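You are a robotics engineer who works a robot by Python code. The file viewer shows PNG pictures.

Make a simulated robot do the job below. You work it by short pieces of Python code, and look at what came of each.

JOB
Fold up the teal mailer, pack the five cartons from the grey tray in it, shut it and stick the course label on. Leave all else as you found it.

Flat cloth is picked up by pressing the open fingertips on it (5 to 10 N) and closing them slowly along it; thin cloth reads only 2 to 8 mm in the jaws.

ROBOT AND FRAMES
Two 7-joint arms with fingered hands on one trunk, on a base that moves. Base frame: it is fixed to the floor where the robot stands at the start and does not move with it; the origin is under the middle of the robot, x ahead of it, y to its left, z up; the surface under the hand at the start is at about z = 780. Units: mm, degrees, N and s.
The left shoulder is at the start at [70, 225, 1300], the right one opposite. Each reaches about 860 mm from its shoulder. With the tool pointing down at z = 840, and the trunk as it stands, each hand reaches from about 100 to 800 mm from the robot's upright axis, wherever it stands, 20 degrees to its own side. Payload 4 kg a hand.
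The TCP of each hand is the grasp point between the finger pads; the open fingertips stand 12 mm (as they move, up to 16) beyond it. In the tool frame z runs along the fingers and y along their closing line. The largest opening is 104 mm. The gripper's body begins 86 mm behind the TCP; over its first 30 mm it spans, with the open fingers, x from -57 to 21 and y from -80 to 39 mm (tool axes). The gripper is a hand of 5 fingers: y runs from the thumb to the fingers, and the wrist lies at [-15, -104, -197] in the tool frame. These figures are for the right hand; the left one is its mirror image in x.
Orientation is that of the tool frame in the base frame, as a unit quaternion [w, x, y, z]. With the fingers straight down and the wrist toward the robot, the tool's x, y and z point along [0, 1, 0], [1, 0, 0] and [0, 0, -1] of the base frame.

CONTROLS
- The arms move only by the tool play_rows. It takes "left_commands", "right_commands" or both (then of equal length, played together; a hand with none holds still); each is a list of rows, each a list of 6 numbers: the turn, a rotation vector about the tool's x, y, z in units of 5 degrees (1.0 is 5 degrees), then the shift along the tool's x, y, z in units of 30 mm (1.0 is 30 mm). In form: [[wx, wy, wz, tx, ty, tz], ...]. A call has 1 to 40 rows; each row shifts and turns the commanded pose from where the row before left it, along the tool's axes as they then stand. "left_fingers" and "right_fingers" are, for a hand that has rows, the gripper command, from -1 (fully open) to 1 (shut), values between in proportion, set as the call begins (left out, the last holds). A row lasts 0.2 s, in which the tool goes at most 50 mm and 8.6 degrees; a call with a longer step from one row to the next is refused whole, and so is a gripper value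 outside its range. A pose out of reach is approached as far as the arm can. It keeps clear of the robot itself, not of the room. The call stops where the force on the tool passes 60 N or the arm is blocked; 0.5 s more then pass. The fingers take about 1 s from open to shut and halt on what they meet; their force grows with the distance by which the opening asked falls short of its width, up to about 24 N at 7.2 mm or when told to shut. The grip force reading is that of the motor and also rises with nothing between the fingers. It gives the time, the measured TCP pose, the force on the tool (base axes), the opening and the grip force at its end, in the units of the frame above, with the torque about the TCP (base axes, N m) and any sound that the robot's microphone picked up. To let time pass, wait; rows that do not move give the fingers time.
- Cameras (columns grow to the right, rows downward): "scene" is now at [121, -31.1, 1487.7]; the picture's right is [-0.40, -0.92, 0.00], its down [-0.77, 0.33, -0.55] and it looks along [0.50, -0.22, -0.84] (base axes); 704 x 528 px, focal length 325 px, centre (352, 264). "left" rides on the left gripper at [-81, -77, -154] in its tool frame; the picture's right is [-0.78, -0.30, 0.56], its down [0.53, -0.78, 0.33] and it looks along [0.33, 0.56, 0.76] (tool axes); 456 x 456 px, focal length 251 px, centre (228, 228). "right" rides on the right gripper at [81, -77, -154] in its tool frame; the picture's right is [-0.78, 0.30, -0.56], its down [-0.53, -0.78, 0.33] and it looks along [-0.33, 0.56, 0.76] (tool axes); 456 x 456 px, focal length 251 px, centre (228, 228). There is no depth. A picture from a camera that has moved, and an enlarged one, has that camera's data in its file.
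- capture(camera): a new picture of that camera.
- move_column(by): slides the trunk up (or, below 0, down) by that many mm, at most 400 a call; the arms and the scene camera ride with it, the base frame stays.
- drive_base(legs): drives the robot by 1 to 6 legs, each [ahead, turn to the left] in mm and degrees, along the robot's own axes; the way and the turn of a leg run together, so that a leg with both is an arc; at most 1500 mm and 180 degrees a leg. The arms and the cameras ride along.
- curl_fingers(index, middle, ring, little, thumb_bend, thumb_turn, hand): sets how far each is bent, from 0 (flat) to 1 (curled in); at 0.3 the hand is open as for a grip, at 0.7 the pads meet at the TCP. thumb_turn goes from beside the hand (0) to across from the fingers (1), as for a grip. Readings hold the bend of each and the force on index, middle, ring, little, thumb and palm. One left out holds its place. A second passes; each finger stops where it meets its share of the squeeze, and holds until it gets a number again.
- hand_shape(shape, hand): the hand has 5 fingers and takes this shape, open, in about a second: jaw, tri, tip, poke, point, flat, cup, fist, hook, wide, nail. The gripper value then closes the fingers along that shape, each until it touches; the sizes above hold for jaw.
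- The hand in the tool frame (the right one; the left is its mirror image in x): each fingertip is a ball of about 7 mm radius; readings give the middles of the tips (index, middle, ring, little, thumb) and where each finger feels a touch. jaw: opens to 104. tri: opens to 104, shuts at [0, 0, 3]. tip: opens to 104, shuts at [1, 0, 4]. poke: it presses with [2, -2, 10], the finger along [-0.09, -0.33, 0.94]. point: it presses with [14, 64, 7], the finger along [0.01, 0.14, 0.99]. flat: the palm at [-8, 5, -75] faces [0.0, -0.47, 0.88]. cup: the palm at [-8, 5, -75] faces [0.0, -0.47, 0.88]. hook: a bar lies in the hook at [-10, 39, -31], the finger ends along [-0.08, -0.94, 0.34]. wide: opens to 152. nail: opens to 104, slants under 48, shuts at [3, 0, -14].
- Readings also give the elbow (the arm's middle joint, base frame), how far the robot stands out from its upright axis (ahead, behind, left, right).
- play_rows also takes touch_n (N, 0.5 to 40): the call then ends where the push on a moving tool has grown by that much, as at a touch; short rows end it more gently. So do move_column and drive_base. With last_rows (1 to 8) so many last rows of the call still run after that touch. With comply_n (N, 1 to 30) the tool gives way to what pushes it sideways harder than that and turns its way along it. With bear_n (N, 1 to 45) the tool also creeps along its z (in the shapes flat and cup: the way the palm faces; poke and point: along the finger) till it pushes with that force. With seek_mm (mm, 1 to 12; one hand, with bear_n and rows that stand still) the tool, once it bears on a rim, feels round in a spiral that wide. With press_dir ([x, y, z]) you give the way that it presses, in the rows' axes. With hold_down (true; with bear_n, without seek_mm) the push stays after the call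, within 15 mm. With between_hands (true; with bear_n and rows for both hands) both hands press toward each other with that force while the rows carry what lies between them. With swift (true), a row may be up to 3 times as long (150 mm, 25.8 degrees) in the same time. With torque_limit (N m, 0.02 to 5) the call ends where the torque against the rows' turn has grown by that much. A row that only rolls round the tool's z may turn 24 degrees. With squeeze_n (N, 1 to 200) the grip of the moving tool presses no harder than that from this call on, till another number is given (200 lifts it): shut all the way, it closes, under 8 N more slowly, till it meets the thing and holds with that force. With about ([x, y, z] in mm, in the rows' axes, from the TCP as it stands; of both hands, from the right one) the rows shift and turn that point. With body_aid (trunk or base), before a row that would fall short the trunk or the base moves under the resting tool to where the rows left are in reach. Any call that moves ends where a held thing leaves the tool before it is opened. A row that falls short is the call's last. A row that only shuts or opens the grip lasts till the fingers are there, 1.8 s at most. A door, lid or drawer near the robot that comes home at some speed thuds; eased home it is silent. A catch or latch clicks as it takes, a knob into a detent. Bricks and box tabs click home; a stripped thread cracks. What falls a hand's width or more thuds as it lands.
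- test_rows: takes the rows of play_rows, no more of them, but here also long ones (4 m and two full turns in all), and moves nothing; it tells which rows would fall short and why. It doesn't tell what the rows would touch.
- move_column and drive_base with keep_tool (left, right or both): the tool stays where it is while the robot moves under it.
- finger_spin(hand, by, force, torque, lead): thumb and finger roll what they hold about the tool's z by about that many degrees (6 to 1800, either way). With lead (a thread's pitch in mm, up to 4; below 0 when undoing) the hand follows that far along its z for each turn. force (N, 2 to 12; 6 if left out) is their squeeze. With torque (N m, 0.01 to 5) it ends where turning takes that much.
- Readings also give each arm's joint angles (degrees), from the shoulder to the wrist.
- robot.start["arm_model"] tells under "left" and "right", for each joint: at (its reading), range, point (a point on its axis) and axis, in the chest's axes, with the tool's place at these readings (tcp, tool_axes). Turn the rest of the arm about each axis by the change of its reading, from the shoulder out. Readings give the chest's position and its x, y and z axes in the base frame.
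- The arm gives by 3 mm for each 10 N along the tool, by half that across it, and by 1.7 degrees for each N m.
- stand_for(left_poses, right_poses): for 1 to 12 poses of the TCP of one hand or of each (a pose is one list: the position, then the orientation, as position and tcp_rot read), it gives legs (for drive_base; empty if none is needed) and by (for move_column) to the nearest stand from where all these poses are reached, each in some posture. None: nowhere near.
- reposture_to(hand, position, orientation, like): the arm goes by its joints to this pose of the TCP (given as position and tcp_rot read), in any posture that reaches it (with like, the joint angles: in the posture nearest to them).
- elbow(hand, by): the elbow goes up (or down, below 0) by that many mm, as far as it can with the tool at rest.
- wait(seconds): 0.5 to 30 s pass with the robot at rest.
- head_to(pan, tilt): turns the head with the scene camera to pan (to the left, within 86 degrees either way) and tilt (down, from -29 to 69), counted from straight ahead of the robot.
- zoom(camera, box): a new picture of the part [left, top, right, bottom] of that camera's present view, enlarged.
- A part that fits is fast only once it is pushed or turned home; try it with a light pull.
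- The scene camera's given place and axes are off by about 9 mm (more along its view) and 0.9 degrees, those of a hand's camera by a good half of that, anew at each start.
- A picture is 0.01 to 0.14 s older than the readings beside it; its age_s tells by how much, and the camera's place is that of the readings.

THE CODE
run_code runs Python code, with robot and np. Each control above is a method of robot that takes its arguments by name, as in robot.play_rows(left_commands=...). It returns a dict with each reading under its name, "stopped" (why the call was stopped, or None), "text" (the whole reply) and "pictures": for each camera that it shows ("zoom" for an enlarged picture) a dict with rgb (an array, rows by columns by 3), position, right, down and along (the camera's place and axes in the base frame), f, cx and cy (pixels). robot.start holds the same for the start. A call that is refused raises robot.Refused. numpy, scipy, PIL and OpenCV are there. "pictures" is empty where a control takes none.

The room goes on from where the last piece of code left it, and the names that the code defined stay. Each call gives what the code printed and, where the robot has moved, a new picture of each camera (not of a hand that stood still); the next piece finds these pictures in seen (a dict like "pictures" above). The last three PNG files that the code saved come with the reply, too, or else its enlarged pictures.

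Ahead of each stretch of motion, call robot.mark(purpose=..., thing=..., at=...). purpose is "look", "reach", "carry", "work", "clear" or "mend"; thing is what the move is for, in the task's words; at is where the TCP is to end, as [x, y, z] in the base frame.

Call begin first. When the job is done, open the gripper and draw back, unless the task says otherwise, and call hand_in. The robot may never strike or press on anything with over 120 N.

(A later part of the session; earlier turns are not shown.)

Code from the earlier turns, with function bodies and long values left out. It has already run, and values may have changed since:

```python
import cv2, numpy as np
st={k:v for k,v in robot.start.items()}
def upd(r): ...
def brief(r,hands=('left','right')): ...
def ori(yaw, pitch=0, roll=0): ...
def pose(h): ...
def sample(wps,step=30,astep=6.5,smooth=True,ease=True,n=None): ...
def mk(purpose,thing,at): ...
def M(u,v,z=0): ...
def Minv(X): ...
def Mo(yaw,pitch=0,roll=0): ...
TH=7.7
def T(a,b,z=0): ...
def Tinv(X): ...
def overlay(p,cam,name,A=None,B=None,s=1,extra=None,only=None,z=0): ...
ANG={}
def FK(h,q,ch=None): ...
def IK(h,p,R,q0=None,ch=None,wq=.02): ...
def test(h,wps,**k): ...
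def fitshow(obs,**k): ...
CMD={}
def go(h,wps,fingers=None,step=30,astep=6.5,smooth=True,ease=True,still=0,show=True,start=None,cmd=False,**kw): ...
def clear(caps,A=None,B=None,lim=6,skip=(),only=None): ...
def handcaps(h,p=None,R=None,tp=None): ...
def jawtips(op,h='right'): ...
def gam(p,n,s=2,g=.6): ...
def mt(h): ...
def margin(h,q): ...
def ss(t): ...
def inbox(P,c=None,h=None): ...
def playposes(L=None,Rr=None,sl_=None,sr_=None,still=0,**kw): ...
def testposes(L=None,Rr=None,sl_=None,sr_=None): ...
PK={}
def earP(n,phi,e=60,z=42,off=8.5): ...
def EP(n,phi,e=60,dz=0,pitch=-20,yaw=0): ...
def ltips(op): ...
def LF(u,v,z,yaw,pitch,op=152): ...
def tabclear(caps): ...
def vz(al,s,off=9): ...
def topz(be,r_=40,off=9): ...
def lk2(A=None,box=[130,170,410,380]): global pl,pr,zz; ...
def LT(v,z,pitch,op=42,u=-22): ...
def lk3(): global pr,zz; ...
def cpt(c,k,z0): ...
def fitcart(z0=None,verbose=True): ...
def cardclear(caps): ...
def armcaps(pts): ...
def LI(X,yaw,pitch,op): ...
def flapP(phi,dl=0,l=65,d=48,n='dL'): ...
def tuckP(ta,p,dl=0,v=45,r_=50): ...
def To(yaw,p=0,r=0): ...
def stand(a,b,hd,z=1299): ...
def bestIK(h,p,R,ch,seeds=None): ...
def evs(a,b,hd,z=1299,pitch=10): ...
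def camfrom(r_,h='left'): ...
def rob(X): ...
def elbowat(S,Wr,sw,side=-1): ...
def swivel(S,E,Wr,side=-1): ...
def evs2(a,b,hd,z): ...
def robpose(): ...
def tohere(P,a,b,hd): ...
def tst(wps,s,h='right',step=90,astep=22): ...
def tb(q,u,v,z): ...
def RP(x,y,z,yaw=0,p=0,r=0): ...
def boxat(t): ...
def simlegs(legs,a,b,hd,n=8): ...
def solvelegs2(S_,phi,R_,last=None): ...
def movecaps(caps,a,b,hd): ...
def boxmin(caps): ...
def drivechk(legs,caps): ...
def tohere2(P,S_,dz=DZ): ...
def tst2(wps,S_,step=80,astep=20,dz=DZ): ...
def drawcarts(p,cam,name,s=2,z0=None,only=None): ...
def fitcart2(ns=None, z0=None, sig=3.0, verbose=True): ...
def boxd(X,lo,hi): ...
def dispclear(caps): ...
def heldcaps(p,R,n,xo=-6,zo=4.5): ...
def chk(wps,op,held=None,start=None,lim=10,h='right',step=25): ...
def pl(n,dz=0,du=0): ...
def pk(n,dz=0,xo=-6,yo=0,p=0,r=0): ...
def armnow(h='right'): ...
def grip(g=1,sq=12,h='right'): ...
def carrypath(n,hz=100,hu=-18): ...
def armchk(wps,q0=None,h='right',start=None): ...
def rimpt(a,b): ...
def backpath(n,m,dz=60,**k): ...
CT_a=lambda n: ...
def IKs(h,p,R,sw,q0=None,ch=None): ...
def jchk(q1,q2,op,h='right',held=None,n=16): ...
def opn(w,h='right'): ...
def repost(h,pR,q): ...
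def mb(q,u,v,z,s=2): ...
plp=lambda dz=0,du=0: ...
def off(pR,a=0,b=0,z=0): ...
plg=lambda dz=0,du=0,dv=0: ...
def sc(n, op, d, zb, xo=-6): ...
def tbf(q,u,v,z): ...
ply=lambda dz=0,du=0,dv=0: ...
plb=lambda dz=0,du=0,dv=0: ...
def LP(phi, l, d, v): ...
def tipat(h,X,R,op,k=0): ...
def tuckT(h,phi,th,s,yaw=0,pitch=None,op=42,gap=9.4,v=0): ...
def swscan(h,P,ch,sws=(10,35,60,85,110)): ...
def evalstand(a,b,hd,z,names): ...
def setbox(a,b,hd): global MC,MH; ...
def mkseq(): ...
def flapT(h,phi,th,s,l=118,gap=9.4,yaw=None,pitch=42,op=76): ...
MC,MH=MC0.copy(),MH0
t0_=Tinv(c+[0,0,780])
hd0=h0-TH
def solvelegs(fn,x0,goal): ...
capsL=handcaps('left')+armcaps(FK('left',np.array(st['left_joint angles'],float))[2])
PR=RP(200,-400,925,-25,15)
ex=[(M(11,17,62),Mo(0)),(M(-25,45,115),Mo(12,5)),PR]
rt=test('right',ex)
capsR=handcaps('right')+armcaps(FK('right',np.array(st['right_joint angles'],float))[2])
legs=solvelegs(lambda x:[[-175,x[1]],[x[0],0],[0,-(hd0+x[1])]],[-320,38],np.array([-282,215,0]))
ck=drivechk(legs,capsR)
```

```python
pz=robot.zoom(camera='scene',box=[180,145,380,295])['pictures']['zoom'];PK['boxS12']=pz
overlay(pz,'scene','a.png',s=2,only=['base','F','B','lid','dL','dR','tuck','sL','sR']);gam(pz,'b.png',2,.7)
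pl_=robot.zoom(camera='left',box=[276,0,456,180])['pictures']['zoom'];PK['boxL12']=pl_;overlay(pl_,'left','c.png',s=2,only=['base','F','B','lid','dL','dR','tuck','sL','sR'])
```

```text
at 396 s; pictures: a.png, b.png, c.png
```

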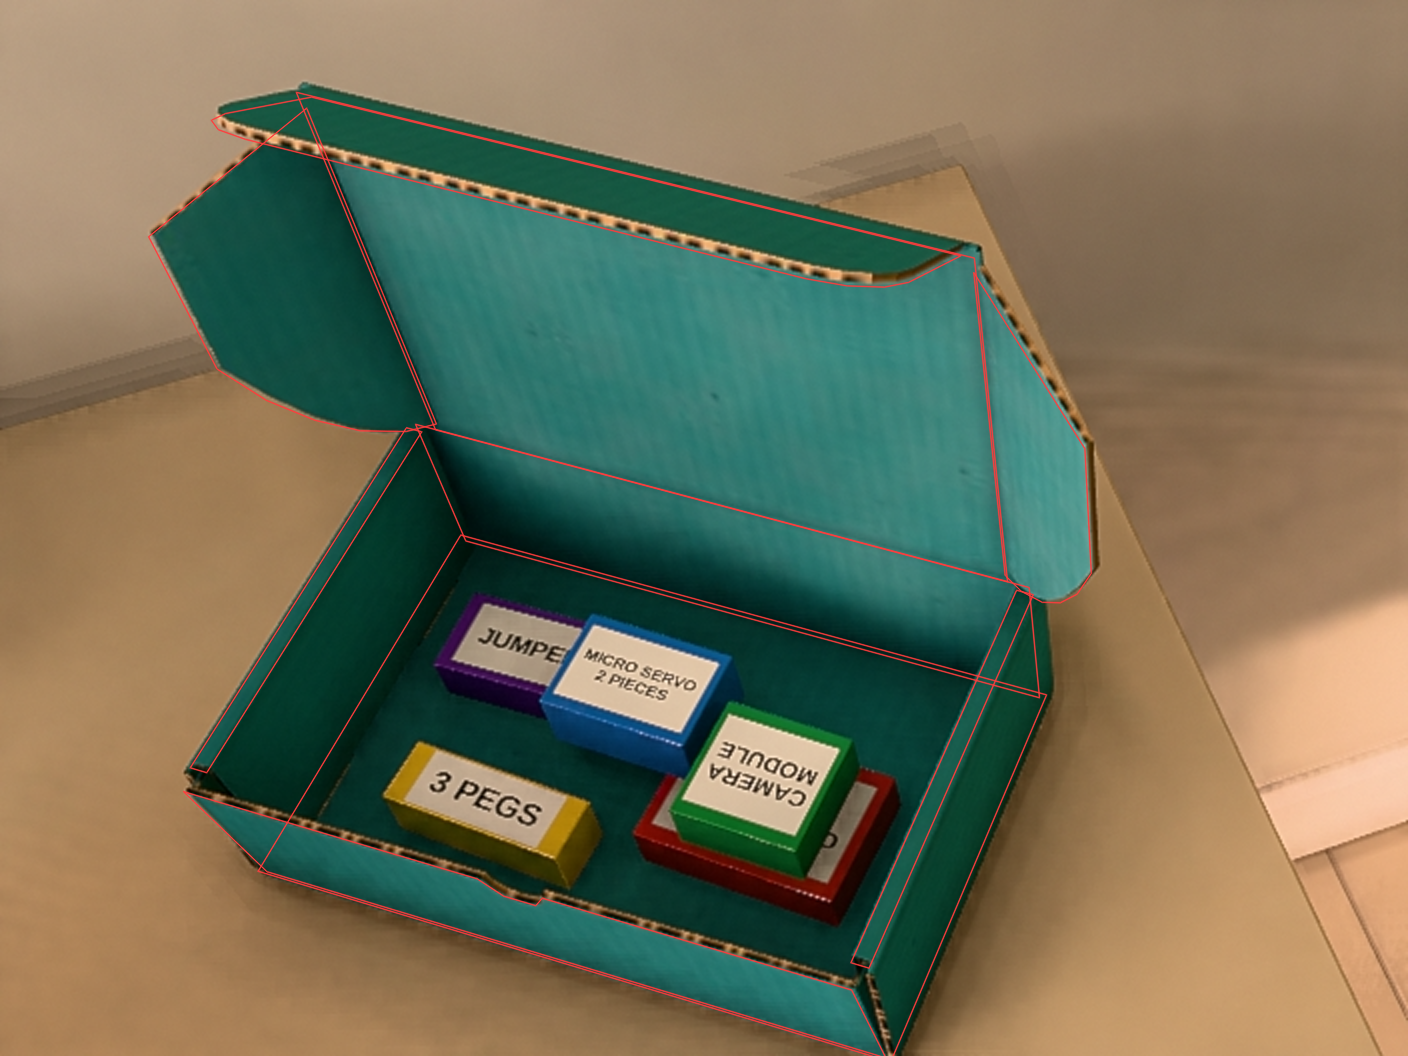

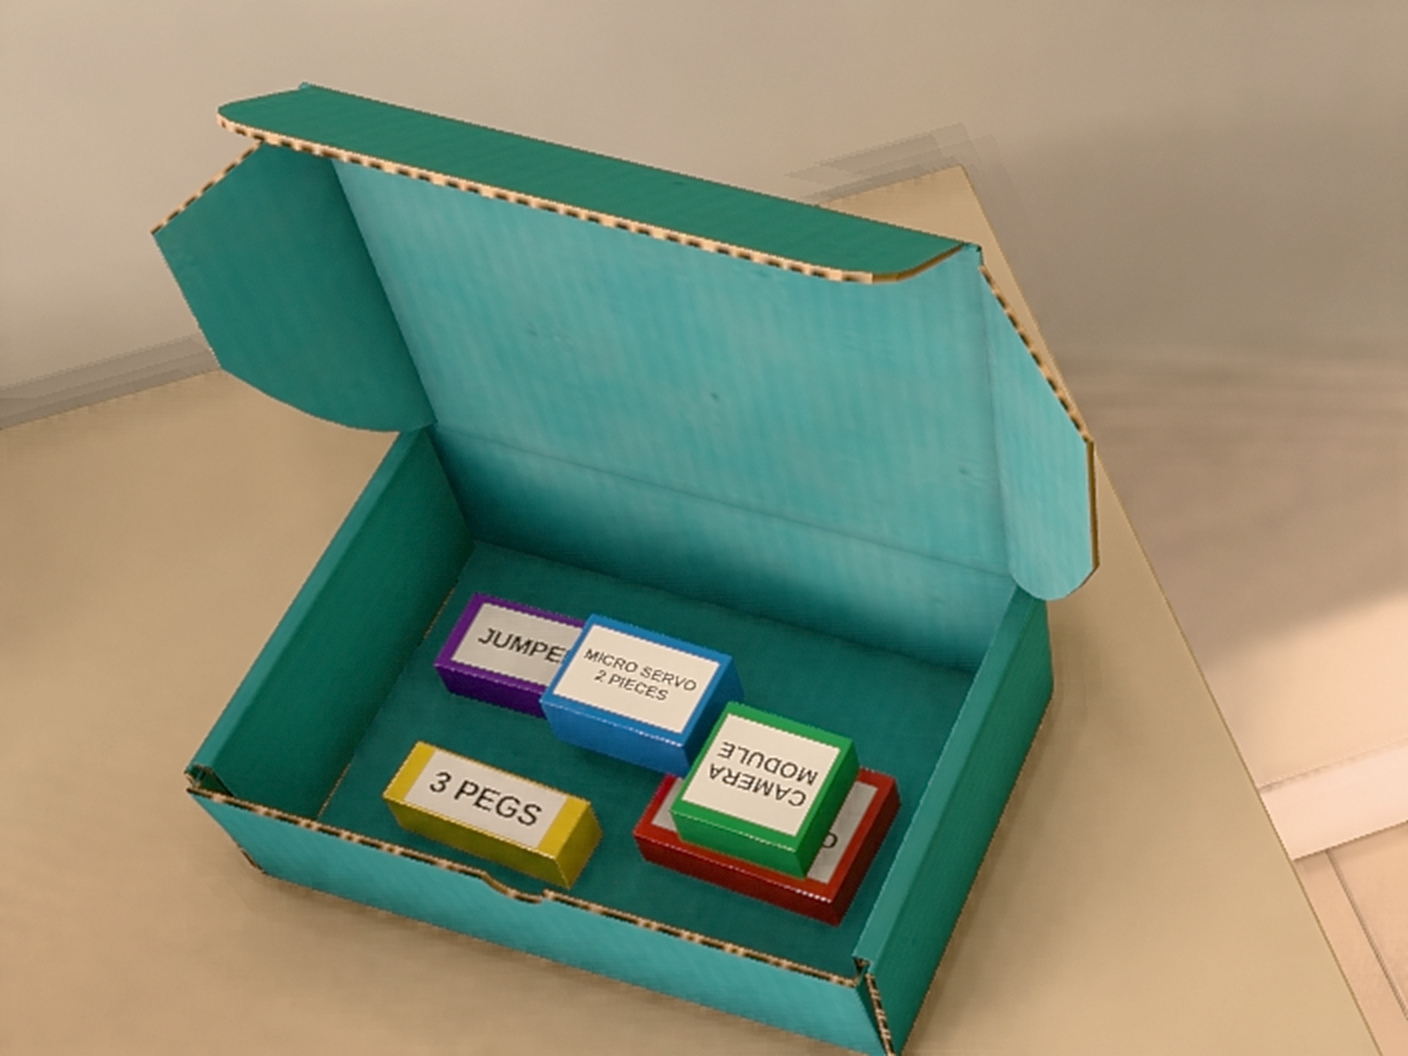

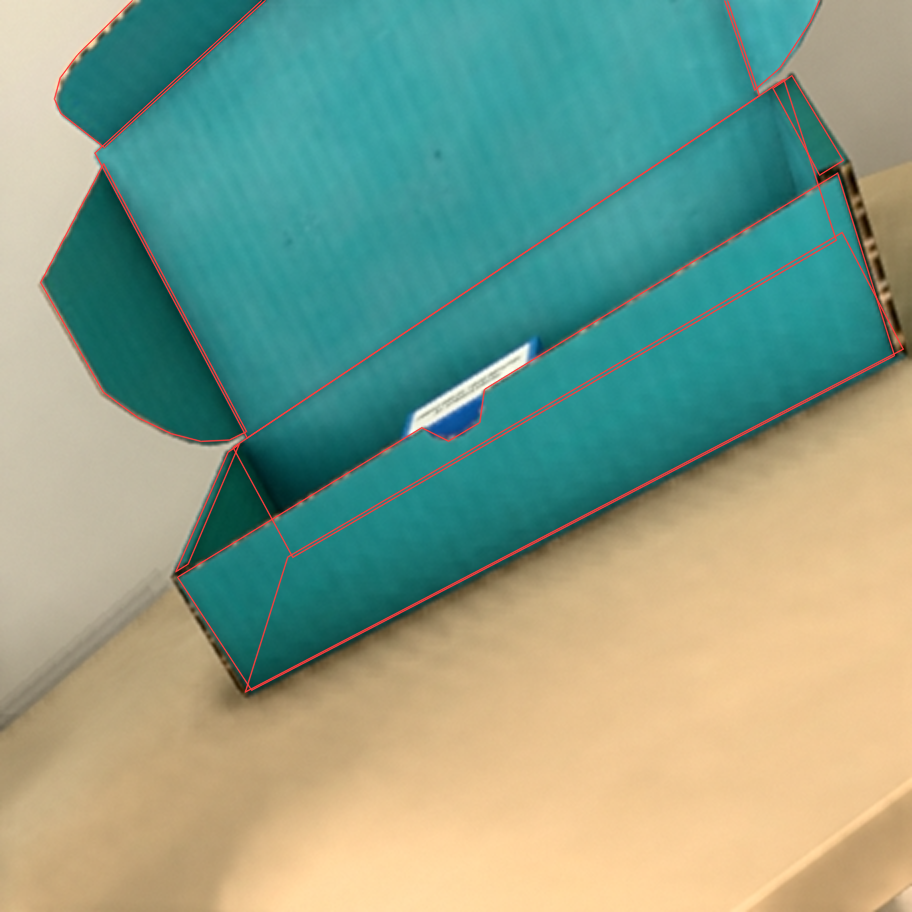

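```python
fitshow([(PK['boxS12'],'scene',{'lidL':(303,86),'lidR':(979,249),'Lflap1':(154,234),'Lflap2':(220,368),'Rflap1':(1089,439),'Rflap2':(1095,568),'FwallL':(189,792),'FwallR':(857,985),'baseFL':(264,872),'baseBR':(1051,693)},2),
(PK['boxL12'],'left',{'lidL':(97,152),'Lflap1':(42,283),'Lflap2':(103,394),'FwallL':(176,576),'FwallR':(838,174),'baseFL':(246,692),'baseFR':(903,350)},2)],free=['lid','dL','dR','F','B'])
print(Tinv(MC),MH-TH,st['chest position'])
preL=(M(-92,32,112),Mo(0,12))
q1=np.array(st['left_joint angles'],float)
for sw in(35,55,75):
    q2,e=IKs('left',*preL,sw,[20,40,-30,90,0,-50,20]);print(sw,q2.round(),round(e,1));jchk(q1,q2,84,h='left')
```

```text
c [ 677.2 -330.9] h -31.72 z/tilt [782.8  -0.    0. ] {'lid': np.float64(0.1), 'dL': np.float64(53.1), 'dR': np.float64(38.0), 'F': np.float64(84.5), 'B': np.float64(87.9)}
{'baseBR': (-3.6, -0.4), 'Lflap2': (0.7, -1.8), 'FwallR': (0.8, -1.8), 'baseFL': (2.4, -1.3), 'baseFR': (-2.9, 0.9)}
moved [-0.1 -0.4  0. ] 0.22
[329.4 205.5   2.8] -39.41617848306105 [70.1, -399.5, 1346.4]
35 [ 20.  20. -35.  89.  35. -46. -10.] 0.0
box {'f0m-F': 13, 'f0d-F': -4, 'f1m-F': 13, 'f1d-F': -3, 'f2m-F': 19, 'f2d-F': 2, 'f3d-F': 20} disp (163, 'f3d', 13) card (-8, 'f1m', 7) arm (121, 'fore', 11)
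[[-124.0, 638.0, 142.0, -69], [-52.0, 656.0, 91.0, 1], [7.0, 659.0, 51.0, 64], [56.0, 638.0, 19.0, 118], [100.0, 591.0, -2.0, 167], [147.0, 518.0, -5.0, 216], [198.0, 428.0, 19.0, 269], [252.0, 333.0, 74.0, 321]]
55 [ 31.  30. -55.  89.  36. -38.   8.] 0.0
box {'f0m-F': 13, 'f0d-F': -2, 'f1m-F': 12, 'f1d-F': -1, 'f2m-F': 19, 'f2d-F': 3, 'f3d-F': 20} disp (160, 'f3d', 13) card (-9, 'f1p', 8) arm (111, 'fore', 11)
[[-124.0, 638.0, 142.0, -69], [-62.0, 661.0, 89.0, -7], [-9.0, 668.0, 46.0, 50], [39.0, 649.0, 12.0, 103], [87.0, 601.0, -9.0, 154], [139.0, 528.0, -11.0, 208], [195.0, 437.0, 14.0, 266], [252.0, 337.0, 73.0, 321]]
75 [ 46.  36. -77.  89.  32. -29.  30.] 0.0
box {'f0m-F': 15, 'f0d-F': -1, 'f1m-F': 15, 'f1d-F': 0, 'f2m-F': 21, 'f2d-F': 4, 'f3d-F': 22} disp (158, 'f3d', 13) card (-8, 'f1m', 7) arm (104, 'fore', 12)
[[-124.0, 638.0, 142.0, -69], [-70.0, 661.0, 87.0, -14], [-21.0, 665.0, 41.0, 39], [28.0, 644.0, 6.0, 92], [80.0, 596.0, -14.0, 148], [138.0, 525.0, -13.0, 206], [197.0, 436.0, 15.0, 267], [254.0, 338.0, 74.0, 322]]
at 396 s; pictures: none, as the robot has not moved
```

```python
def armchk(wps,q0=None,h='right',start=None):
    q=np.array(st[h+'_joint angles'] if q0 is None else q0,float);best=(999,);sw=[];bx={};mg=99
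    for i,(p,R) in enumerate(sample([start or CMD[h]]+wps,step=40,astep=10,ease=False)):
        q,e=IK(h,p,R,q);pts=FK(h,q)[2];c=cardclear(armcaps(pts));best=min(best,c+(i,));sw.append((round(swivel(pts[1],pts[3],pts[5],-1 if h=='right' else 1)),round(e)) if e>.5 else round(swivel(pts[1],pts[3],pts[5],-1 if h=='right' else 1)));mg=min(mg,margin(h,q))
        for k,v in clear(armcaps(pts),lim=40).items(): bx[k]=min(v,bx.get(k,99))
    print('arm-card',best,'arm-box',bx,'swivel',sw,'margin',round(mg),'J',q.round());return q
wl=[(T(60,420,185),To(-20,20)),(M(-110,40,135),Mo(0,14)),preL]
chk(wl,84,h='left',lim=20);qL=armchk(wl,h='left');test('left',wl)
pinL=(np.array([-86.,32,52]),ori(0,8))
MC1,MH1=T(205,175,2.8),TH
dr=[inbox(pinL,MC+(MC1-MC)*t,MH+(MH1-MH)*t) for t in(0,.33,.66,1)]
qL2=armchk(dr,q0=qL,h='left',start=preL)
print(clear(handcaps('left',*dr[0],jawtips(3,'left')),lim=15))
```

```text
n 23 box {} disp (214, 'f3d', 20) card (141, 'wrist', 20)
arm-card (122, 'fore', 14) arm-box {} swivel [-158, -163, -171, 177, 160, 139, 117, 101, 93, 89, 87, 86, 87, 90, 90] margin 5 J [ 58.  36. -96.  89.  23. -24.  51.]
every row is in reach
arm-card (114, 'fore', 0) arm-box {} swivel [91, 89, 80, 72, 63, 54, 45] margin 35 J [ 27.  17. -85.  99. -17. -80.  87.]
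{'f0d-F': 1, 'f1d-F': 1, 'f2d-F': 2, 'f3d-F': 3, 'thumb-F': -1}
at 396 s; pictures: scene
```

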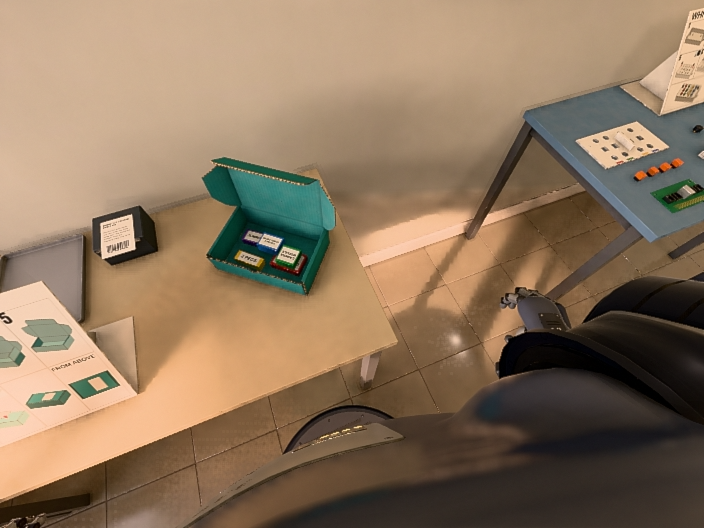

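```python
waitR=(T(190,-115,200),To(52,38))
wr=[(T(60,-160,185),To(10,25)),waitR]
chk(wr,76,lim=40);qR=armchk(wr);test('right',wr)
setbox(205,175,0)
aR=[flapT('right',0,38,45,gap=32),flapT('right',0,38,39),flapT('right',0,100,30),flapT('right',30,100,30),flapT('right',65,100,30)]
print([Tinv(p).round() for p,R in aR[:2]])
qR2=armchk(aR,q0=qR,start=waitR)
qR3=armchk([(M(-60,-170,150),Mo(45,42)),tuckT('right',50,57,40,25,45),tuckT('right',72,103,38,25,44),(M(-85,0,75),Mo(25,15))],q0=qR2,start=aR[-1])
aL=[(M(-86,40,120),Mo(0,10)),(M(-30,195,200),Mo(-35,35)),flapT('left',0,53,43,gap=28),flapT('left',0,100,30),flapT('left',30,100,30),flapT('left',65,100,30)]
qL3=armchk(aL,q0=qL2,h='left',start=dr[-1])
qL4=armchk([(M(20,170,130),Mo(-55,35)),(M(110,120,80),Mo(-70,28)),(M(95,50,45),Mo(-75,25))],q0=qL3,h='left',start=aL[-1])
MC,MH=np.array([677.2,-330.9,782.8]),-31.72
```

```text
n 14 box {} disp (623, 'f0d', 13) card (641, 'f0d', 13)
arm-card (739, 'upper', 0) arm-box {} swivel [179, 173, 168, 163, 157, 154, (162, 9), (159, 26), (160, 44)] margin 1 J [-65. 123.  -5. 105. -97. -54. 171.]
right hand would fall short: row 4, 5 (row 4: joint 7 at its end (1 is at the shoulder); short by 17.0 mm and 5.0 degrees; another posture of the arm reaches the last pose; with body_aid the robot looks for a place from which the rows are in reach)
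[array([274., -28., 163.]), array([260., -10., 163.])]
arm-card (668, 'fore', 4) arm-box {} swivel [(158, 59), (158, 77), (160, 93), (162, 98), (161, 95), (163, 95), (163, 107), (161, 128), (160, 154)] margin 1 J [-65. 139.  -0. 115. -91. -36. 170.]
arm-card (584, 'fore', 12) arm-box {} swivel [(158, 123), (155, 92), (155, 79), (161, 84), (157, 91), (150, 102), (145, 117), (143, 139), (144, 164), (146, 187), (145, 186), (144, 182), (144, 175)] margin 1 J [-65. 146.  18. 129. -18. -29. 139.]
arm-card (72, 'fore', 8) arm-box {} swivel [45, 46, 54, 64, 76, 88, 93, 90, 102, 101, 98, 100, 102, 105] margin 1 J [  34.   48.  -98.   89. -110.  -36.  160.]
arm-card (50, 'fore', 3) arm-box {'fore-dL': 14} swivel [106, 109, (139, 5), (137, 20), (135, 34), (135, 47), (134, 48), (132, 47)] margin 1 J [  72.   14. -140.   65.  -90.  -26.  171.]
at 396 s; pictures: scene
```

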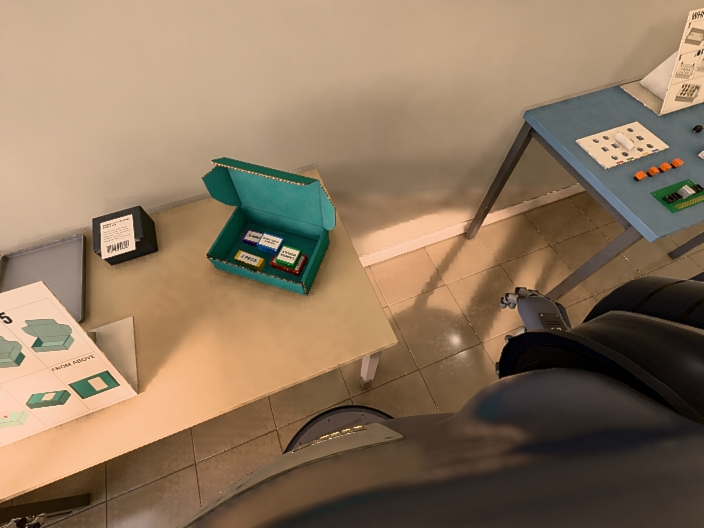

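```python
def allsol(h,P,sw,ch=None):
    q,e=IKs(h,*P,sw,[20,30,-30,90,0,-50,20],ch)
    if e>1: q,e=IKs(h,*P,sw,[20,30,-30,90,90,-50,-60],ch)
    w=lambda a:(a+180)%360-180
    q2=q.copy();q2[4]=w(q[4]+180);q2[5]=-q[5];q2[6]=w(q[6]+180)
    return q.round().astype(int).tolist(),q2[4:].round().astype(int).tolist(),round(e)
setbox(205,175,0)
for nm,h,P in(('Lpre','left',preL),('Ldrag1','left',dr[-1]),('Lflap0','left',aL[2]),('Lflap65','left',aL[-1]),('Lback','left',(M(95,50,45),Mo(-75,25))),('Rwait','right',waitR),('Rflap0','right',aR[0]),('Rflap65','right',aR[-1]),('Rtuck','right',tuckT('right',60,100,40,25,45)),('Rpress','right',(M(-85,0,75),Mo(25,15)))):
    print(nm,[allsol(h,P,sw) for sw in(10,35,60)])
MC,MH=np.array([677.2,-330.9,782.8]),-31.72
```

```text
Lpre [([13, 5, -15, 89, 30, -56, -29], [-150, 56, 151], 0), ([20, 20, -35, 89, 35, -46, -10], [-145, 46, 170], 0), ([34, 32, -60, 89, 36, -36, 13], [-144, 36, -167], 0)]
Ldrag1 [([2, 9, -55, 99, -32, -69, 62], [148, 69, -118], 0), ([19, 16, -76, 99, -22, -78, 80], [158, 78, -100], 0), ([39, 17, -99, 99, -9, -83, 99], [171, 83, -81], 0)]
Lflap0 [([1, 8, 8, 91, 82, -57, -78], [-98, 57, 102], 0), ([2, 25, -11, 91, 99, -39, -79], [-81, 39, 101], 0), ([10, 41, -33, 91, 129, -22, -93], [-51, 22, 87], 0)]
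Lflap65 [([-14, 4, 3, 89, -87, 50, 80], [93, -50, -100], 0), ([-12, 21, -16, 89, -64, 33, 73], [116, -33, -107], 0), ([-3, 36, -39, 89, -20, 20, 43], [160, -20, -137], 0)]
Lback [([33, 0, -14, 39, 76, -61, -97], [-104, 61, 83], 0), ([37, 7, -38, 39, 99, -52, -96], [-81, 52, 84], 0), ([43, 13, -63, 39, 126, -44, -101], [-54, 44, 79], 0)]
Rwait [([5, 14, 37, 89, 83, -92, -79], [-97, 92, 101], 0), ([-4, 29, 22, 89, 101, -74, -80], [-79, 74, 100], 0), ([-9, 45, 7, 89, 122, -57, -87], [-58, 57, 93], 0)]
Rflap0 [([16, 15, 19, 68, 87, -82, -90], [-93, 82, 90], 0), ([14, 28, -1, 68, 108, -68, -92], [-72, 68, 88], 0), ([18, 41, -24, 68, 133, -56, -100], [-47, 56, 80], 0)]
Rflap65 [([-2, 6, 23, 76, -93, 81, 77], [87, -81, -103], 0), ([-6, 20, 3, 76, -73, 66, 75], [107, -66, -105], 0), ([-4, 35, -18, 76, -49, 52, 66], [131, -52, -114], 0)]
Rtuck [([-18, 17, -31, 108, -75, -10, 81], [105, 10, -99], 0), ([-4, 32, -53, 108, -76, -30, 96], [104, 30, -84], 0), ([19, 40, -82, 108, -69, -50, 106], [111, 50, -74], 0)]
Rpress [([-13, 15, -33, 111, -7, -41, 16], [173, 41, -164], 0), ([2, 30, -54, 111, -16, -46, 47], [164, 46, -133], 0), ([24, 38, -81, 111, -20, -52, 73], [160, 52, -107], 0)]
at 396 s; pictures: none, as the robot has not moved
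```

```python
def jchk(q1,q2,op,h='right',n=17):
    bx={};dm=cm=am=(999,);P_=[];tc=999
    for i,t in enumerate(np.linspace(0,1,n)):
        p,R,pts=FK(h,q1+(q2-q1)*t);C=handcaps(h,p,R,jawtips(op,h))
        for k,v in clear(C+armcaps(pts),lim=25).items(): bx[k]=min(v,bx.get(k,99))
        dm=min(dm,dispclear(C)+(i,));cm=min(cm,cardclear(C)+(i,));am=min(am,cardclear(armcaps(pts))+(i,))
        tc=min(tc,min(boxd(np.array([Tinv(a),Tinv(b)]),np.array([0,0,-80]),np.array([600,1215,0])).min()-r_ for a,b,r_,_ in C))
        P_.append(Tinv(p).round().astype(int).tolist())
    print('box',bx,'disp',dm,'card',cm,'arm',am,'table',round(tc));print(P_[::2])
qr1=np.array(st['right_joint angles'],float)
for sw in(25,40):
    qr2,e=IKs('right',*waitR,sw,[-4,29,22,89,-79,74,100]);print(qr2.round());jchk(qr1,qr2,48)
setbox(205,175,0)
qR2=armchk(aR,q0=qr2,start=waitR)
qR3=armchk([(M(-60,-170,150),Mo(45,42)),tuckT('right',50,57,40,25,45),tuckT('right',72,103,38,25,44),(M(-85,0,75),Mo(25,15))],q0=qR2,start=aR[-1])
MC,MH=np.array([677.2,-330.9,782.8]),-31.72
mid=(T(120,390,200),To(-28,17));qm=armchk([mid],h='left');q2,e=IKs('left',*preL,45,[20,20,-35,89,35,-46,-10]);jchk(qm,q2,40,'left')
qd=armchk(dr,q0=q2,h='left',start=preL)
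setbox(205,175,0)
qL3=armchk(aL,q0=qd,h='left',start=dr[-1])
qL4=armchk([(M(20,170,130),Mo(-55,35)),(M(110,120,80),Mo(-70,28)),(M(95,50,45),Mo(-75,25))],q0=qL3,h='left',start=aL[-1])
MC,MH=np.array([677.2,-330.9,782.8]),-31.72
```

```text
[ -1.  23.  28.  89. -86.  81. 101.]
box {} disp (606, 'f0d', 9) card (626, 'f0d', 7) arm (719, 'fore', 5) table 149
[[-76, -181, 145], [2, -131, 132], [74, -97, 142], [133, -81, 163], [177, -81, 185], [204, -93, 201], [215, -109, 209], [209, -119, 208], [190, -115, 200]]
[ -6.  32.  19.  89. -75.  70.  99.]
box {} disp (611, 'f0d', 10) card (633, 'f0d', 8) arm (726, 'fore', 6) table 144
[[-76, -181, 145], [-10, -140, 127], [54, -110, 127], [109, -93, 139], [153, -88, 156], [183, -93, 173], [198, -103, 187], [200, -112, 196], [190, -115, 200]]
arm-card (688, 'fore', 5) arm-box {} swivel [36, 32, 29, 27, 26, 27, 29, 29, 29] margin 40 J [ -5.  17.   8.  76. -78.  69.  76.]
arm-card (472, 'fore', 12) arm-box {} swivel [31, 31, 27, 18, 6, -8, -25, -33, -30, -31, -43, -41, (-39, 4)] margin 1 J [ -24.  -22.   -2.  111. -163.   44.  131.]
arm-card (241, 'fore', 8) arm-box {} swivel [-161, -170, 179, 165, 149, 131, 114, 101, 92] margin 8 J [ 34.  69. -79. 133.  -6. -41.  71.]
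box {} disp (203, 'f3d', 13) card (143, 'palm', 7) arm (134, 'fore', 16) table 98
[[120, 390, 200], [149, 383, 187], [176, 375, 176], [202, 364, 166], [224, 352, 156], [243, 339, 146], [259, 324, 137], [271, 307, 126], [279, 289, 115]]
arm-card (128, 'fore', 0) arm-box {} swivel [45, 42, 32, 21, 9, -4, -16] margin 19 J [-11.  -4. -38.  99. -40. -57.  44.]
arm-card (72, 'fore', 8) arm-box {} swivel [-16, -13, -2, 13, 30, 51, 67, 75, 80, 77, 73, 71, 70, 69] margin 17 J [  2.  41. -49.  89.   4.  20.  24.]
arm-card (16, 'fore', 4) arm-box {'fore-dL': 29} swivel [76, 83, 90, 93, 95, 97, 96, 95] margin 37 J [ 54.  14. -99.  39.  -9.  38.  64.]
at 396 s; pictures: none, as the robot has not moved
```

```python
pinL=(np.array([-86.3,34,53]),ori(0,6))
preL=(M(-89,34,100),Mo(0,8))
mk('reach','teal mailer',inbox(pinL)[0])
r=go('left',[mid],fingers=1-44/76,step=40,astep=7,cmd=True)
qm=np.array(st['left_joint angles'],float);q2,e=IKs('left',*preL,45,[20,20,-35,89,35,-46,-10]);jchk(qm,q2,44,'left')
```

```text
t 399.0 stopped: None
left p [ 445.7 -176.7  978.9] q [0.12, 0.813, 0.564, 0.083] F [-1.0, 0.0, -0.7] T [0.0, 0.03, 0.01] w 44.5 ff [0.1, 0.0, 0.0, 0.0, 0.1, 0.0] J [30.6, 68.7, -75.0, 133.0, -4.8, -40.7, 68.9]
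{"left joints allow a turn about the tool's z of": [40.0, -110.0]}
 rows 11 err [ 0.7 -0.6 -1.1] 0.3
box {} disp (191, 'f3d', 12) card (136, 'palm', 7) arm (133, 'fore', 14) table 88
[[120, 390, 200], [151, 386, 185], [180, 379, 172], [207, 371, 160], [230, 360, 148], [249, 347, 137], [265, 331, 126], [276, 311, 114], [282, 288, 103]]
at 399 s; pictures: scene, left
```

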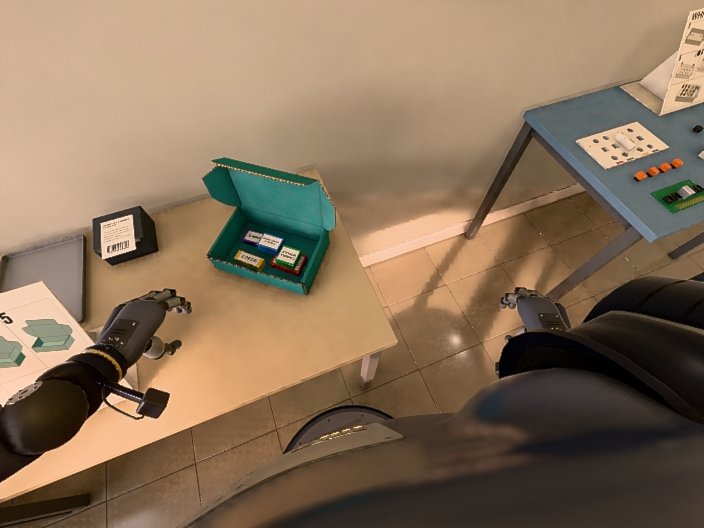

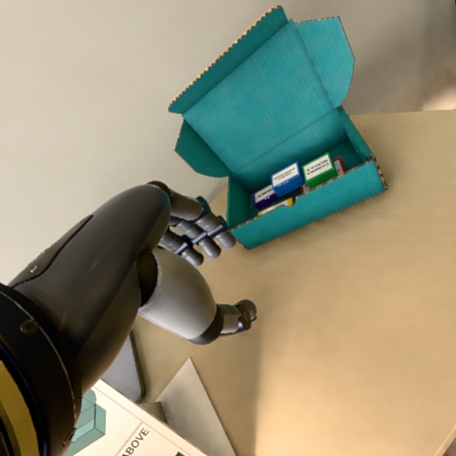

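```python
r=repost('left',preL,q2)
p=robot.capture(camera='left')['pictures']['left'];PK['boxL13']=p;overlay(p,'left','a.png',s=2,only=['base','F','lid','dL','dR','tuck','sL','sR']);mt('left')
```

```text
t 401.1 stopped: None
left p [ 620.  -254.9  883.2] q [0.062, 0.872, 0.485, 0.033] F [0.4, -0.1, -0.1] T [-0.02, -0.02, -0.04] w 44.5 ff [0.1, 0.0, 0.0, 0.0, 0.0, 0.0] J [27.5, 24.1, -45.9, 85.5, 37.0, -44.8, -1.8]
left [[-58.8, 28.6, 100.3], [-59.6, 45.8, 99.4], [-60.1, 62.9, 104.2], [-59.5, 76.3, 116.5], [-117.9, 33.4, 92.6]]
at 401 s; pictures: scene, left, a.png
```

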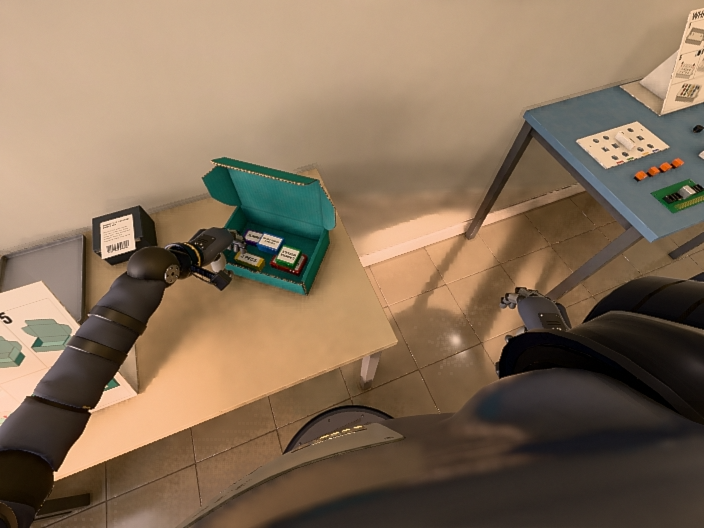

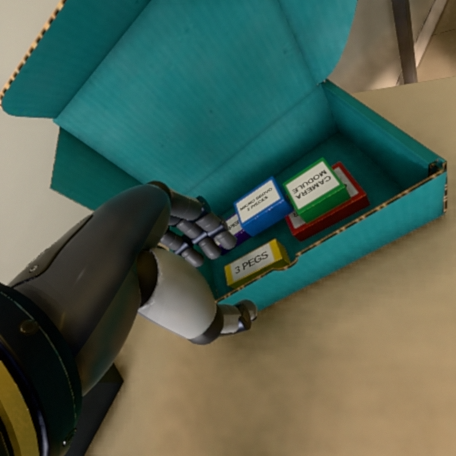

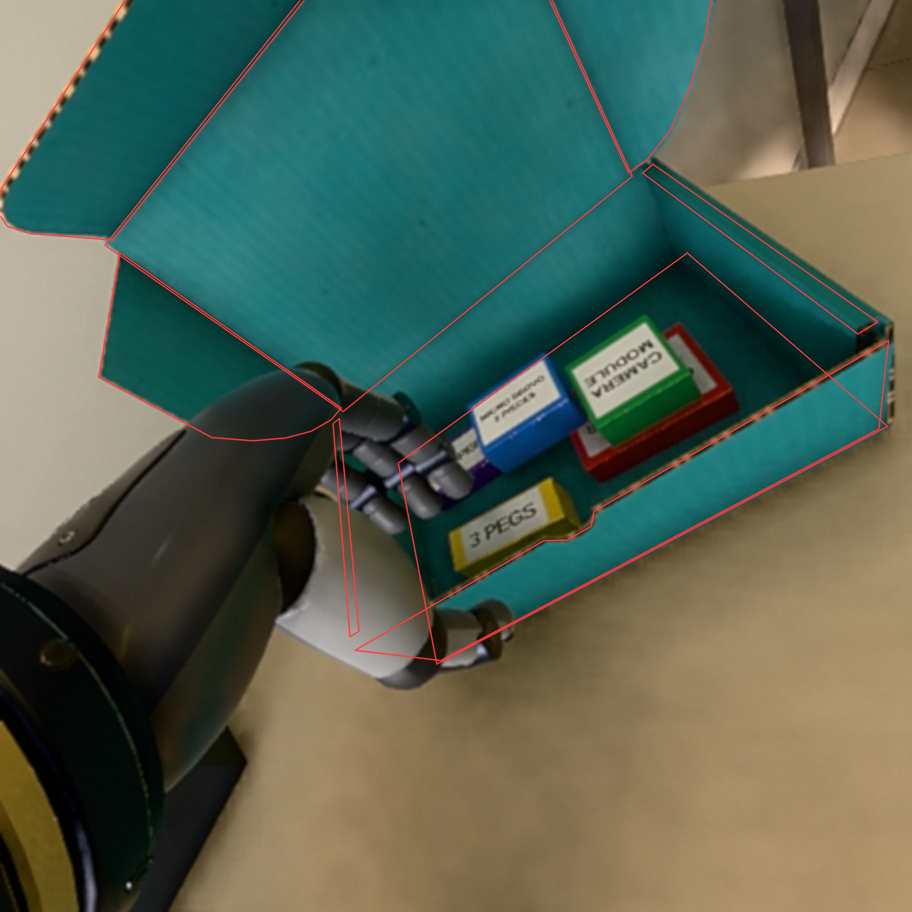

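```python
P0=inbox(pinL)
r=go('left',[P0],fingers=1-24/76,step=16,cmd=True)
if not r['stopped'] and max(r['left_finger forces'])<1:
    r=grip(1,20,'left');mt('left')
    if r['left_finger forces'][4]>8:
        dr=[inbox(pinL,MC+(MC1-MC)*t,MH+(MH1-MH)*t) for t in(.25,.5,.75,1)]
        mk('carry','teal mailer',dr[-1][0])
        r=go('left',dr,step=16,astep=3.6,still=1,cmd=True)
        MC,MH=MC1.copy(),MH1
        pz=robot.zoom(camera='scene',box=[185,175,415,348])['pictures']['zoom'];PK['boxS14']=pz
        overlay(pz,'scene','a.png',s=2,only=['base','F','B','lid','dL','dR','tuck','sL','sR'])
```

```text
t 402.6 stopped: None
left p [ 623.  -256.   834.6] q [0.046, 0.873, 0.486, 0.027] F [-0.5, 0.9, 0.5] T [-0.01, 0.02, 0.01] w 22.1 ff [0.0, 0.1, 0.0, 0.1, 0.0, 0.0] J [27.7, 21.0, -47.9, 76.3, 37.7, -40.0, -5.3]
{"left joints allow a turn about the tool's z of": [80.0, -70.0]}
 rows 5 err [ 1.3  0.6 -1.2] 0.2
t 403.9 stopped: None
left p [ 623.  -256.4  834.8] q [0.046, 0.873, 0.485, 0.027] F [0.3, -0.5, -0.1] T [0.02, -0.03, -0.07] w 0.0 ff [6.3, 1.4, 2.3, 1.7, 11.4, 0.1] J [27.7, 20.9, -47.9, 76.3, 37.8, -40.0, -5.4]
{'left_mean force': [0.1, -0.17, 0.16], 'left_touch': [[-6.8, -1.8, 4.0], [10.8, -1.1, 2.6], [28.4, -2.3, 0.7], [42.8, -1.2, -11.8], [-0.6, -4.1, 3.1]], 'right_mean force': [-0.24, -0.14, -0.18], "left joints allow a turn about the tool's z of": [80.0, -70.0]}
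[[-5.7, 4.2, 4.0], [10.1, 4.0, 2.2], [27.5, 4.6, 1.1], [43.3, 3.6, -12.4], [-0.3, -9.2, 2.9]]
left [[-80.7, 29.2, 48.5], [-81.0, 45.0, 50.3], [-80.5, 62.4, 51.5], [-82.9, 78.1, 64.8], [-94.1, 34.6, 48.1]]
t 406.8 stopped: None
left p [ 467.8 -357.2  835.7] q [0.035, 0.657, 0.752, 0.04] F [0.4, -0.7, 0.7] T [-0.03, -0.02, 0.0] w 0.0 ff [12.3, 3.6, 1.7, 0.7, 18.7, 0.0] J [-1.9, 4.9, -48.7, 99.5, -32.0, -66.9, 54.5]
{'left_touch': [[-7.1, -0.7, 3.9], [9.4, -0.6, 3.1], [26.0, -2.6, -0.3], [41.9, -4.6, -13.4], [0.5, -2.9, 2.8]], "left joints allow a turn about the tool's z of": [260.0, -20.0]}
 rows 14 err [-0.2 -1.6 -0.1] 0.1
at 407 s; pictures: scene, left, a.png
```

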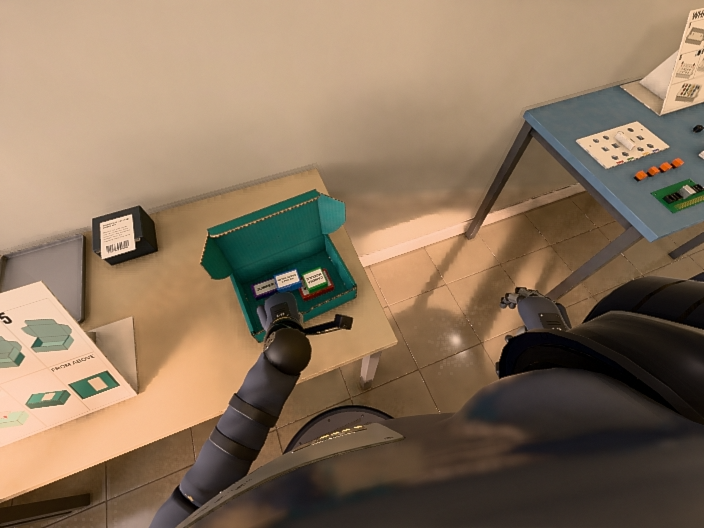

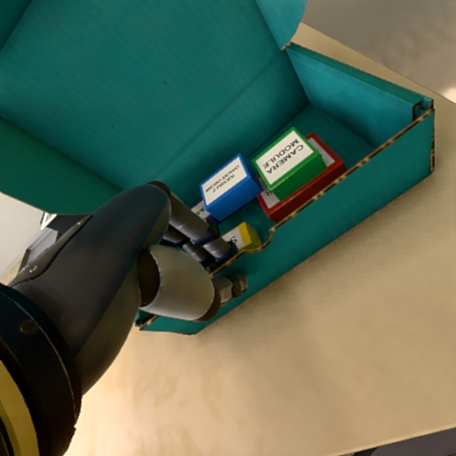

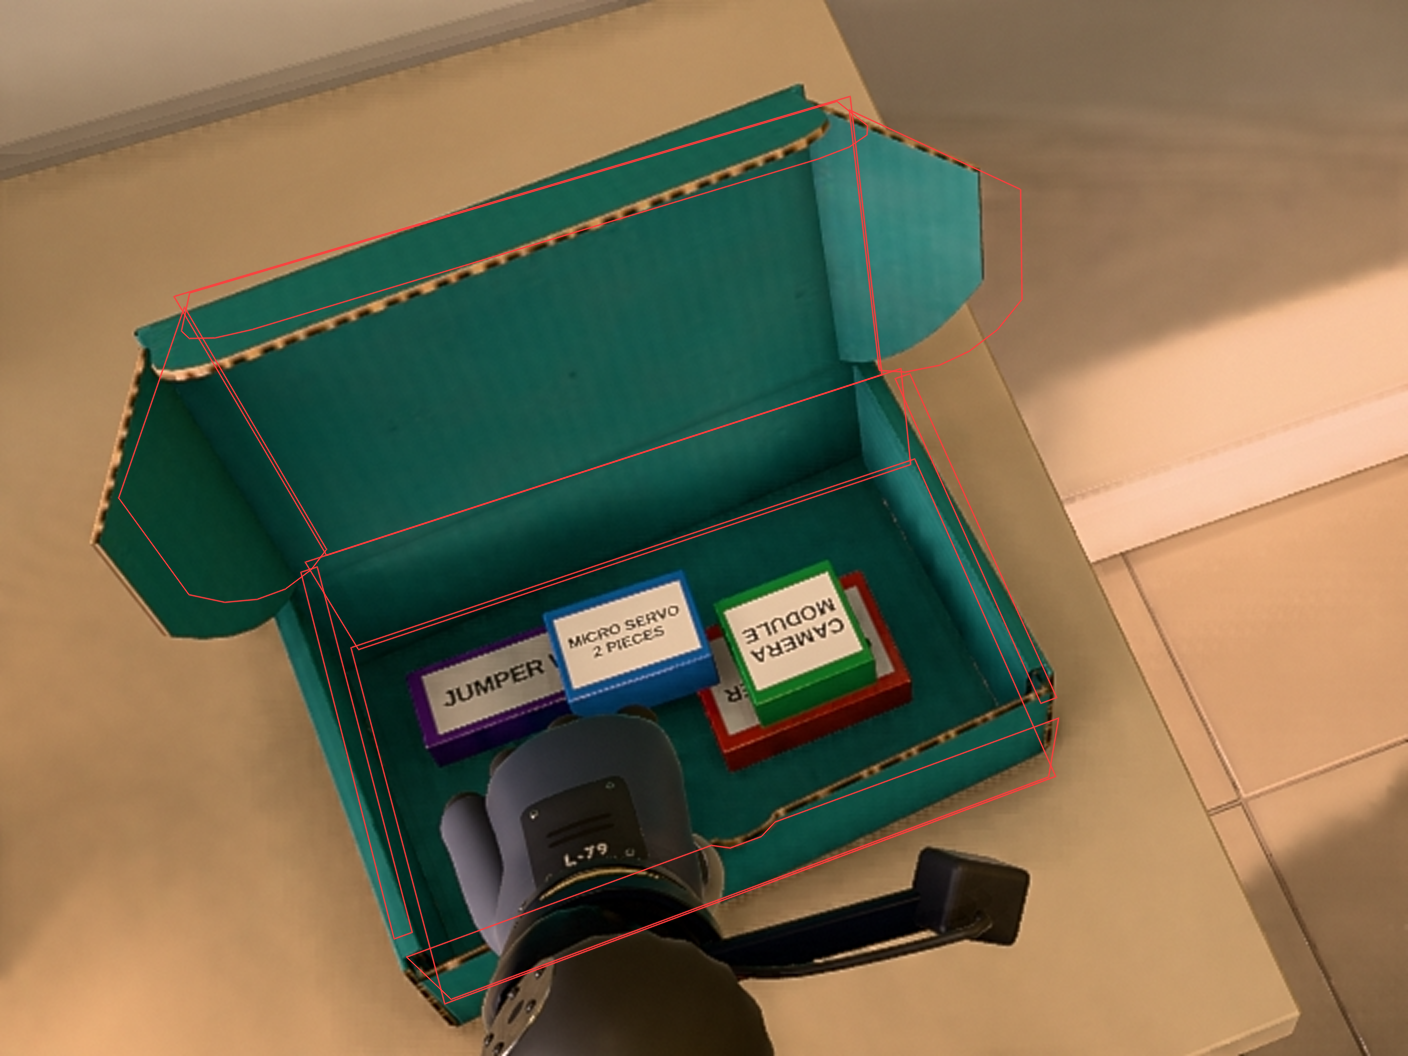

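```python
fitshow([(PK['boxS14'],'scene',{'lidL':(137,331),'lidR':(802,87),'Lflap1':(95,544),'Lflap2':(166,636),'Rflap1':(979,171),'Rflap2':(983,278),'FwallR':(1051,689),'baseFL':(455,1023),'baseFR':(1047,753)},2)],free=['lid','dL','dR','F'])
print(Tinv(MC),MH-TH)
c0=CMD['left']
aL=[(c0[0]+[0,0,45],c0[1]),(M(-75,130,150),Mo(-18,22)),(M(-25,215,185),Mo(-42,38)),flapT('left',0,53,42,gap=24)]
chk(aL,76,h='left',lim=20);q_=armchk(aL,h='left')
sw=[flapT('left',0,53,37),flapT('left',0,75,34),flapT('left',0,100,30)]
print([Minv(p+R@jawtips(76,'left')[0]).round() for p,R in aL[-1:]+sw])
for th,s in((53,37),(75,34),(100,30)):
    print(th,clear(handcaps('left',*flapT('left',0,th,s),jawtips(76,'left')),A=dict(ANG,dL=th),lim=8),clear(handcaps('right',*flapT('right',0,th-15*(th<60),s),jawtips(76)),A=dict(ANG,dR=th-15*(th<60)),lim=8))
for ph in(30,50,65,70):
    A_=dict(ANG,dL=100,dR=100,lid=ph-ANG['B']+90)
    print(ph,clear(handcaps('left',*flapT('left',ph,100,30),jawtips(76,'left')),A=A_,lim=12),clear(handcaps('right',*flapT('right',ph,100,30),jawtips(76)),A=A_,lim=12),tabclear(handcaps('left',*flapT('left',ph,100,30),jawtips(76,'left'))),cardclear(handcaps('left',*flapT('left',ph,100,30),jawtips(76,'left'))))
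```

```text
c [ 557.9 -371.9] h 12.74 z/tilt [782.8  -0.   -0. ] {'lid': np.float64(0.5), 'dL': np.float64(51.8), 'dR': np.float64(37.6), 'F': np.float64(84.7)}
{'baseFL': (2.8, 0.2), 'baseFR': (-2.4, -0.0)}
moved [-0.2  5.9  0. ] 5.04
[205.6 180.8   2.8] 5.042338582142949
n 15 box {'f0m-dL': (13, 14), 'f0d-dL': (9, 13)} disp (213, 'f3d', 14) card (73, 'wrist', 14)
arm-card (84, 'fore', 9) arm-box {} swivel [2, 6, 13, 22, 39, 58, 72, 75, 73, 70] margin 17 J [  9.  47. -41.  97. -21.  10.  61.]
[array([ 65., 159., 187.]), array([ 60., 144., 187.]), array([ 54., 133., 187.]), array([ 53., 119., 187.])]
53 {'f0m-dL': -1, 'f0d-dL': -1} {'f0m-dR': -2, 'f0d-dR': -2}
75 {'f0m-dL': 3, 'f0d-dL': 0} {'f0m-dR': 4, 'f0d-dR': 0}
100 {'f0m-dL': 7, 'f0d-dL': 2} {'f0m-dR': 7, 'f0d-dR': 2, 'f1m-dR': 7, 'f1d-dR': 7}
30 {'f1m-lid': 10, 'f1d-lid': 11, 'f0m-dL': 4, 'f0d-dL': 1, 'f1m-dL': 8, 'f1d-dL': 9} {'f1m-lid': 6, 'f1d-lid': 7, 'f0m-dR': 5, 'f0d-dR': 1, 'f1m-dR': 5, 'f1d-dR': 6} {} (134, 'wrist')
50 {'f1m-lid': 8, 'f1d-lid': 9, 'f0m-dL': 3, 'f0d-dL': 1, 'f1m-dL': 8, 'f1d-dL': 9} {'f1m-lid': 5, 'f1d-lid': 6, 'f0m-dR': 4, 'f0d-dR': 1, 'f1m-dR': 5, 'f1d-dR': 6} {} (138, 'wrist')
65 {'f0m-lid': 9, 'f0d-lid': 11, 'f1m-lid': 8, 'f1d-lid': 9, 'f0d-sL': 12, 'f0d-iL': 12, 'f0m-dL': 3, 'f0d-dL': 1, 'f1m-dL': 8, 'f1d-dL': 9} {'f0m-lid': 10, 'f0d-lid': 11, 'f1m-lid': 5, 'f1d-lid': 6, 'f1d-oR': 12, 'f0d-sR': 12, 'f1d-sR': 12, 'f0d-iR': 12, 'f0m-dR': 3, 'f0d-dR': 1, 'f1m-dR': 5, 'f1d-dR': 6} {} (134, 'wrist')
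70 {'f0m-lid': 8, 'f0d-lid': 10, 'f1m-lid': 8, 'f1d-lid': 9, 'f0d-eFL': 4, 'f1d-eFL': 8, 'f0d-oL': 4, 'f1d-oL': 2, 'f0d-sL': 1, 'f1d-sL': 2, 'f0d-iL': 1, 'f1d-iL': 6, 'f0m-dL': 2, 'f0d-dL': 1, 'f1m-dL': 8, 'f1d-dL': 9} {'f0m-lid': 9, 'f0d-lid': 10, 'f1m-lid': 6, 'f1d-lid': 7, 'f0d-eFR': 4, 'f1d-eFR': 8, 'f0d-oR': 4, 'f1d-oR': 1, 'f2d-oR': 9, 'f0d-sR': 1, 'f1d-sR': 1, 'f2d-sR': 9, 'f0d-iR': 1, 'f1d-iR': 4, 'f0m-dR': 3, 'f0d-dR': 1, 'f1m-dR': 5, 'f1d-dR': 6} {'thumb': 15} (132, 'wrist')
at 407 s; pictures: none, as the robot has not moved
```

```python
def flapT(h,phi,th,s,l=118,gap=9.3,yaw=None,pitch=45,op=76):
    g=1 if h=='left' else -1;t=np.radians(th)
    X=LP(phi,l,s*np.sin(t)-gap*np.cos(t),g*(114.7+s*np.cos(t)+gap*np.sin(t)))
    return tipat(h,X,Mo(yaw if yaw is not None else(-52 if h=='left' else 58),pitch),op)
aL=[(c0[0]+[0,0,45],c0[1]),(M(-75,132,150),Mo(-18,22)),(M(-22,222,182),Mo(-44,40)),flapT('left',0,52,42,gap=27)]
chk(aL,76,h='left',lim=20);q_=armchk(aL,h='left');rt=test('left',aL)
preR=flapT('right',0,38,46,gap=30);qr2,e=IKs('right',*preR,32,[14,28,-1,68,-72,68,88]);print(qr2.round());jchk(qr1,qr2,48)
if 'every row' in rt['text']:
    mk('clear','teal mailer',aL[0][0])
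    r=upd(robot.play_rows(left_commands=[[0.]*6],left_fingers=1-24/76))
    mk('reach','teal mailer',aL[-1][0])
    r=go('left',aL,fingers=0.,step=32,astep=7,cmd=True);print(st['left_fingertips']);armnow('left')
```

```text
n 16 box {'f0m-dL': (17, 15), 'f0d-dL': (15, 14)} disp (208, 'f3d', 15) card (54, 'wrist', 15)
arm-card (62, 'fore', 9) arm-box {} swivel [2, 6, 14, 24, 42, 62, 73, 75, 72, 68] margin 17 J [  9.  45. -39.  92. -24.  20.  62.]
every row is in reach
[ 20.  26.  -3.  60. -70.  72.  83.]
box {'f0m-dR': 19, 'f0d-dR': 20} disp (501, 'f0d', 16) card (553, 'f0m', 16) arm (715, 'fore', 16) table 125
[[-76, -180, 144], [-9, -162, 110], [59, -149, 92], [123, -140, 85], [178, -132, 87], [223, -119, 94], [257, -97, 108], [280, -61, 129], [289, -14, 161]]
t 411.5 stopped: None
left p [ 565.8 -173.6  941.4] q [0.347, 0.834, 0.396, 0.162] F [0.2, 0.4, 0.1] T [-0.01, -0.01, 0.0] w 76.7 ff [0.0, 0.0, 0.0, 0.1, 0.0, 0.0] J [8.8, 44.6, -37.4, 91.4, -26.1, 20.6, 64.5]
{"left joints allow a turn about the tool's z of": [240.0, -150.0]}
 rows 14 err [ 0.3 -0.4  0.6] 0.3
[[-6.4, 45.3, 3.7], [11.2, 44.3, 4.0], [26.8, 45.7, 0.2], [43.4, 46.8, -13.6], [0.2, -45.8, 3.3]]
swivel -67 card (62, 'fore') (54, 'wrist') chest None
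at 411 s; pictures: scene, left
```

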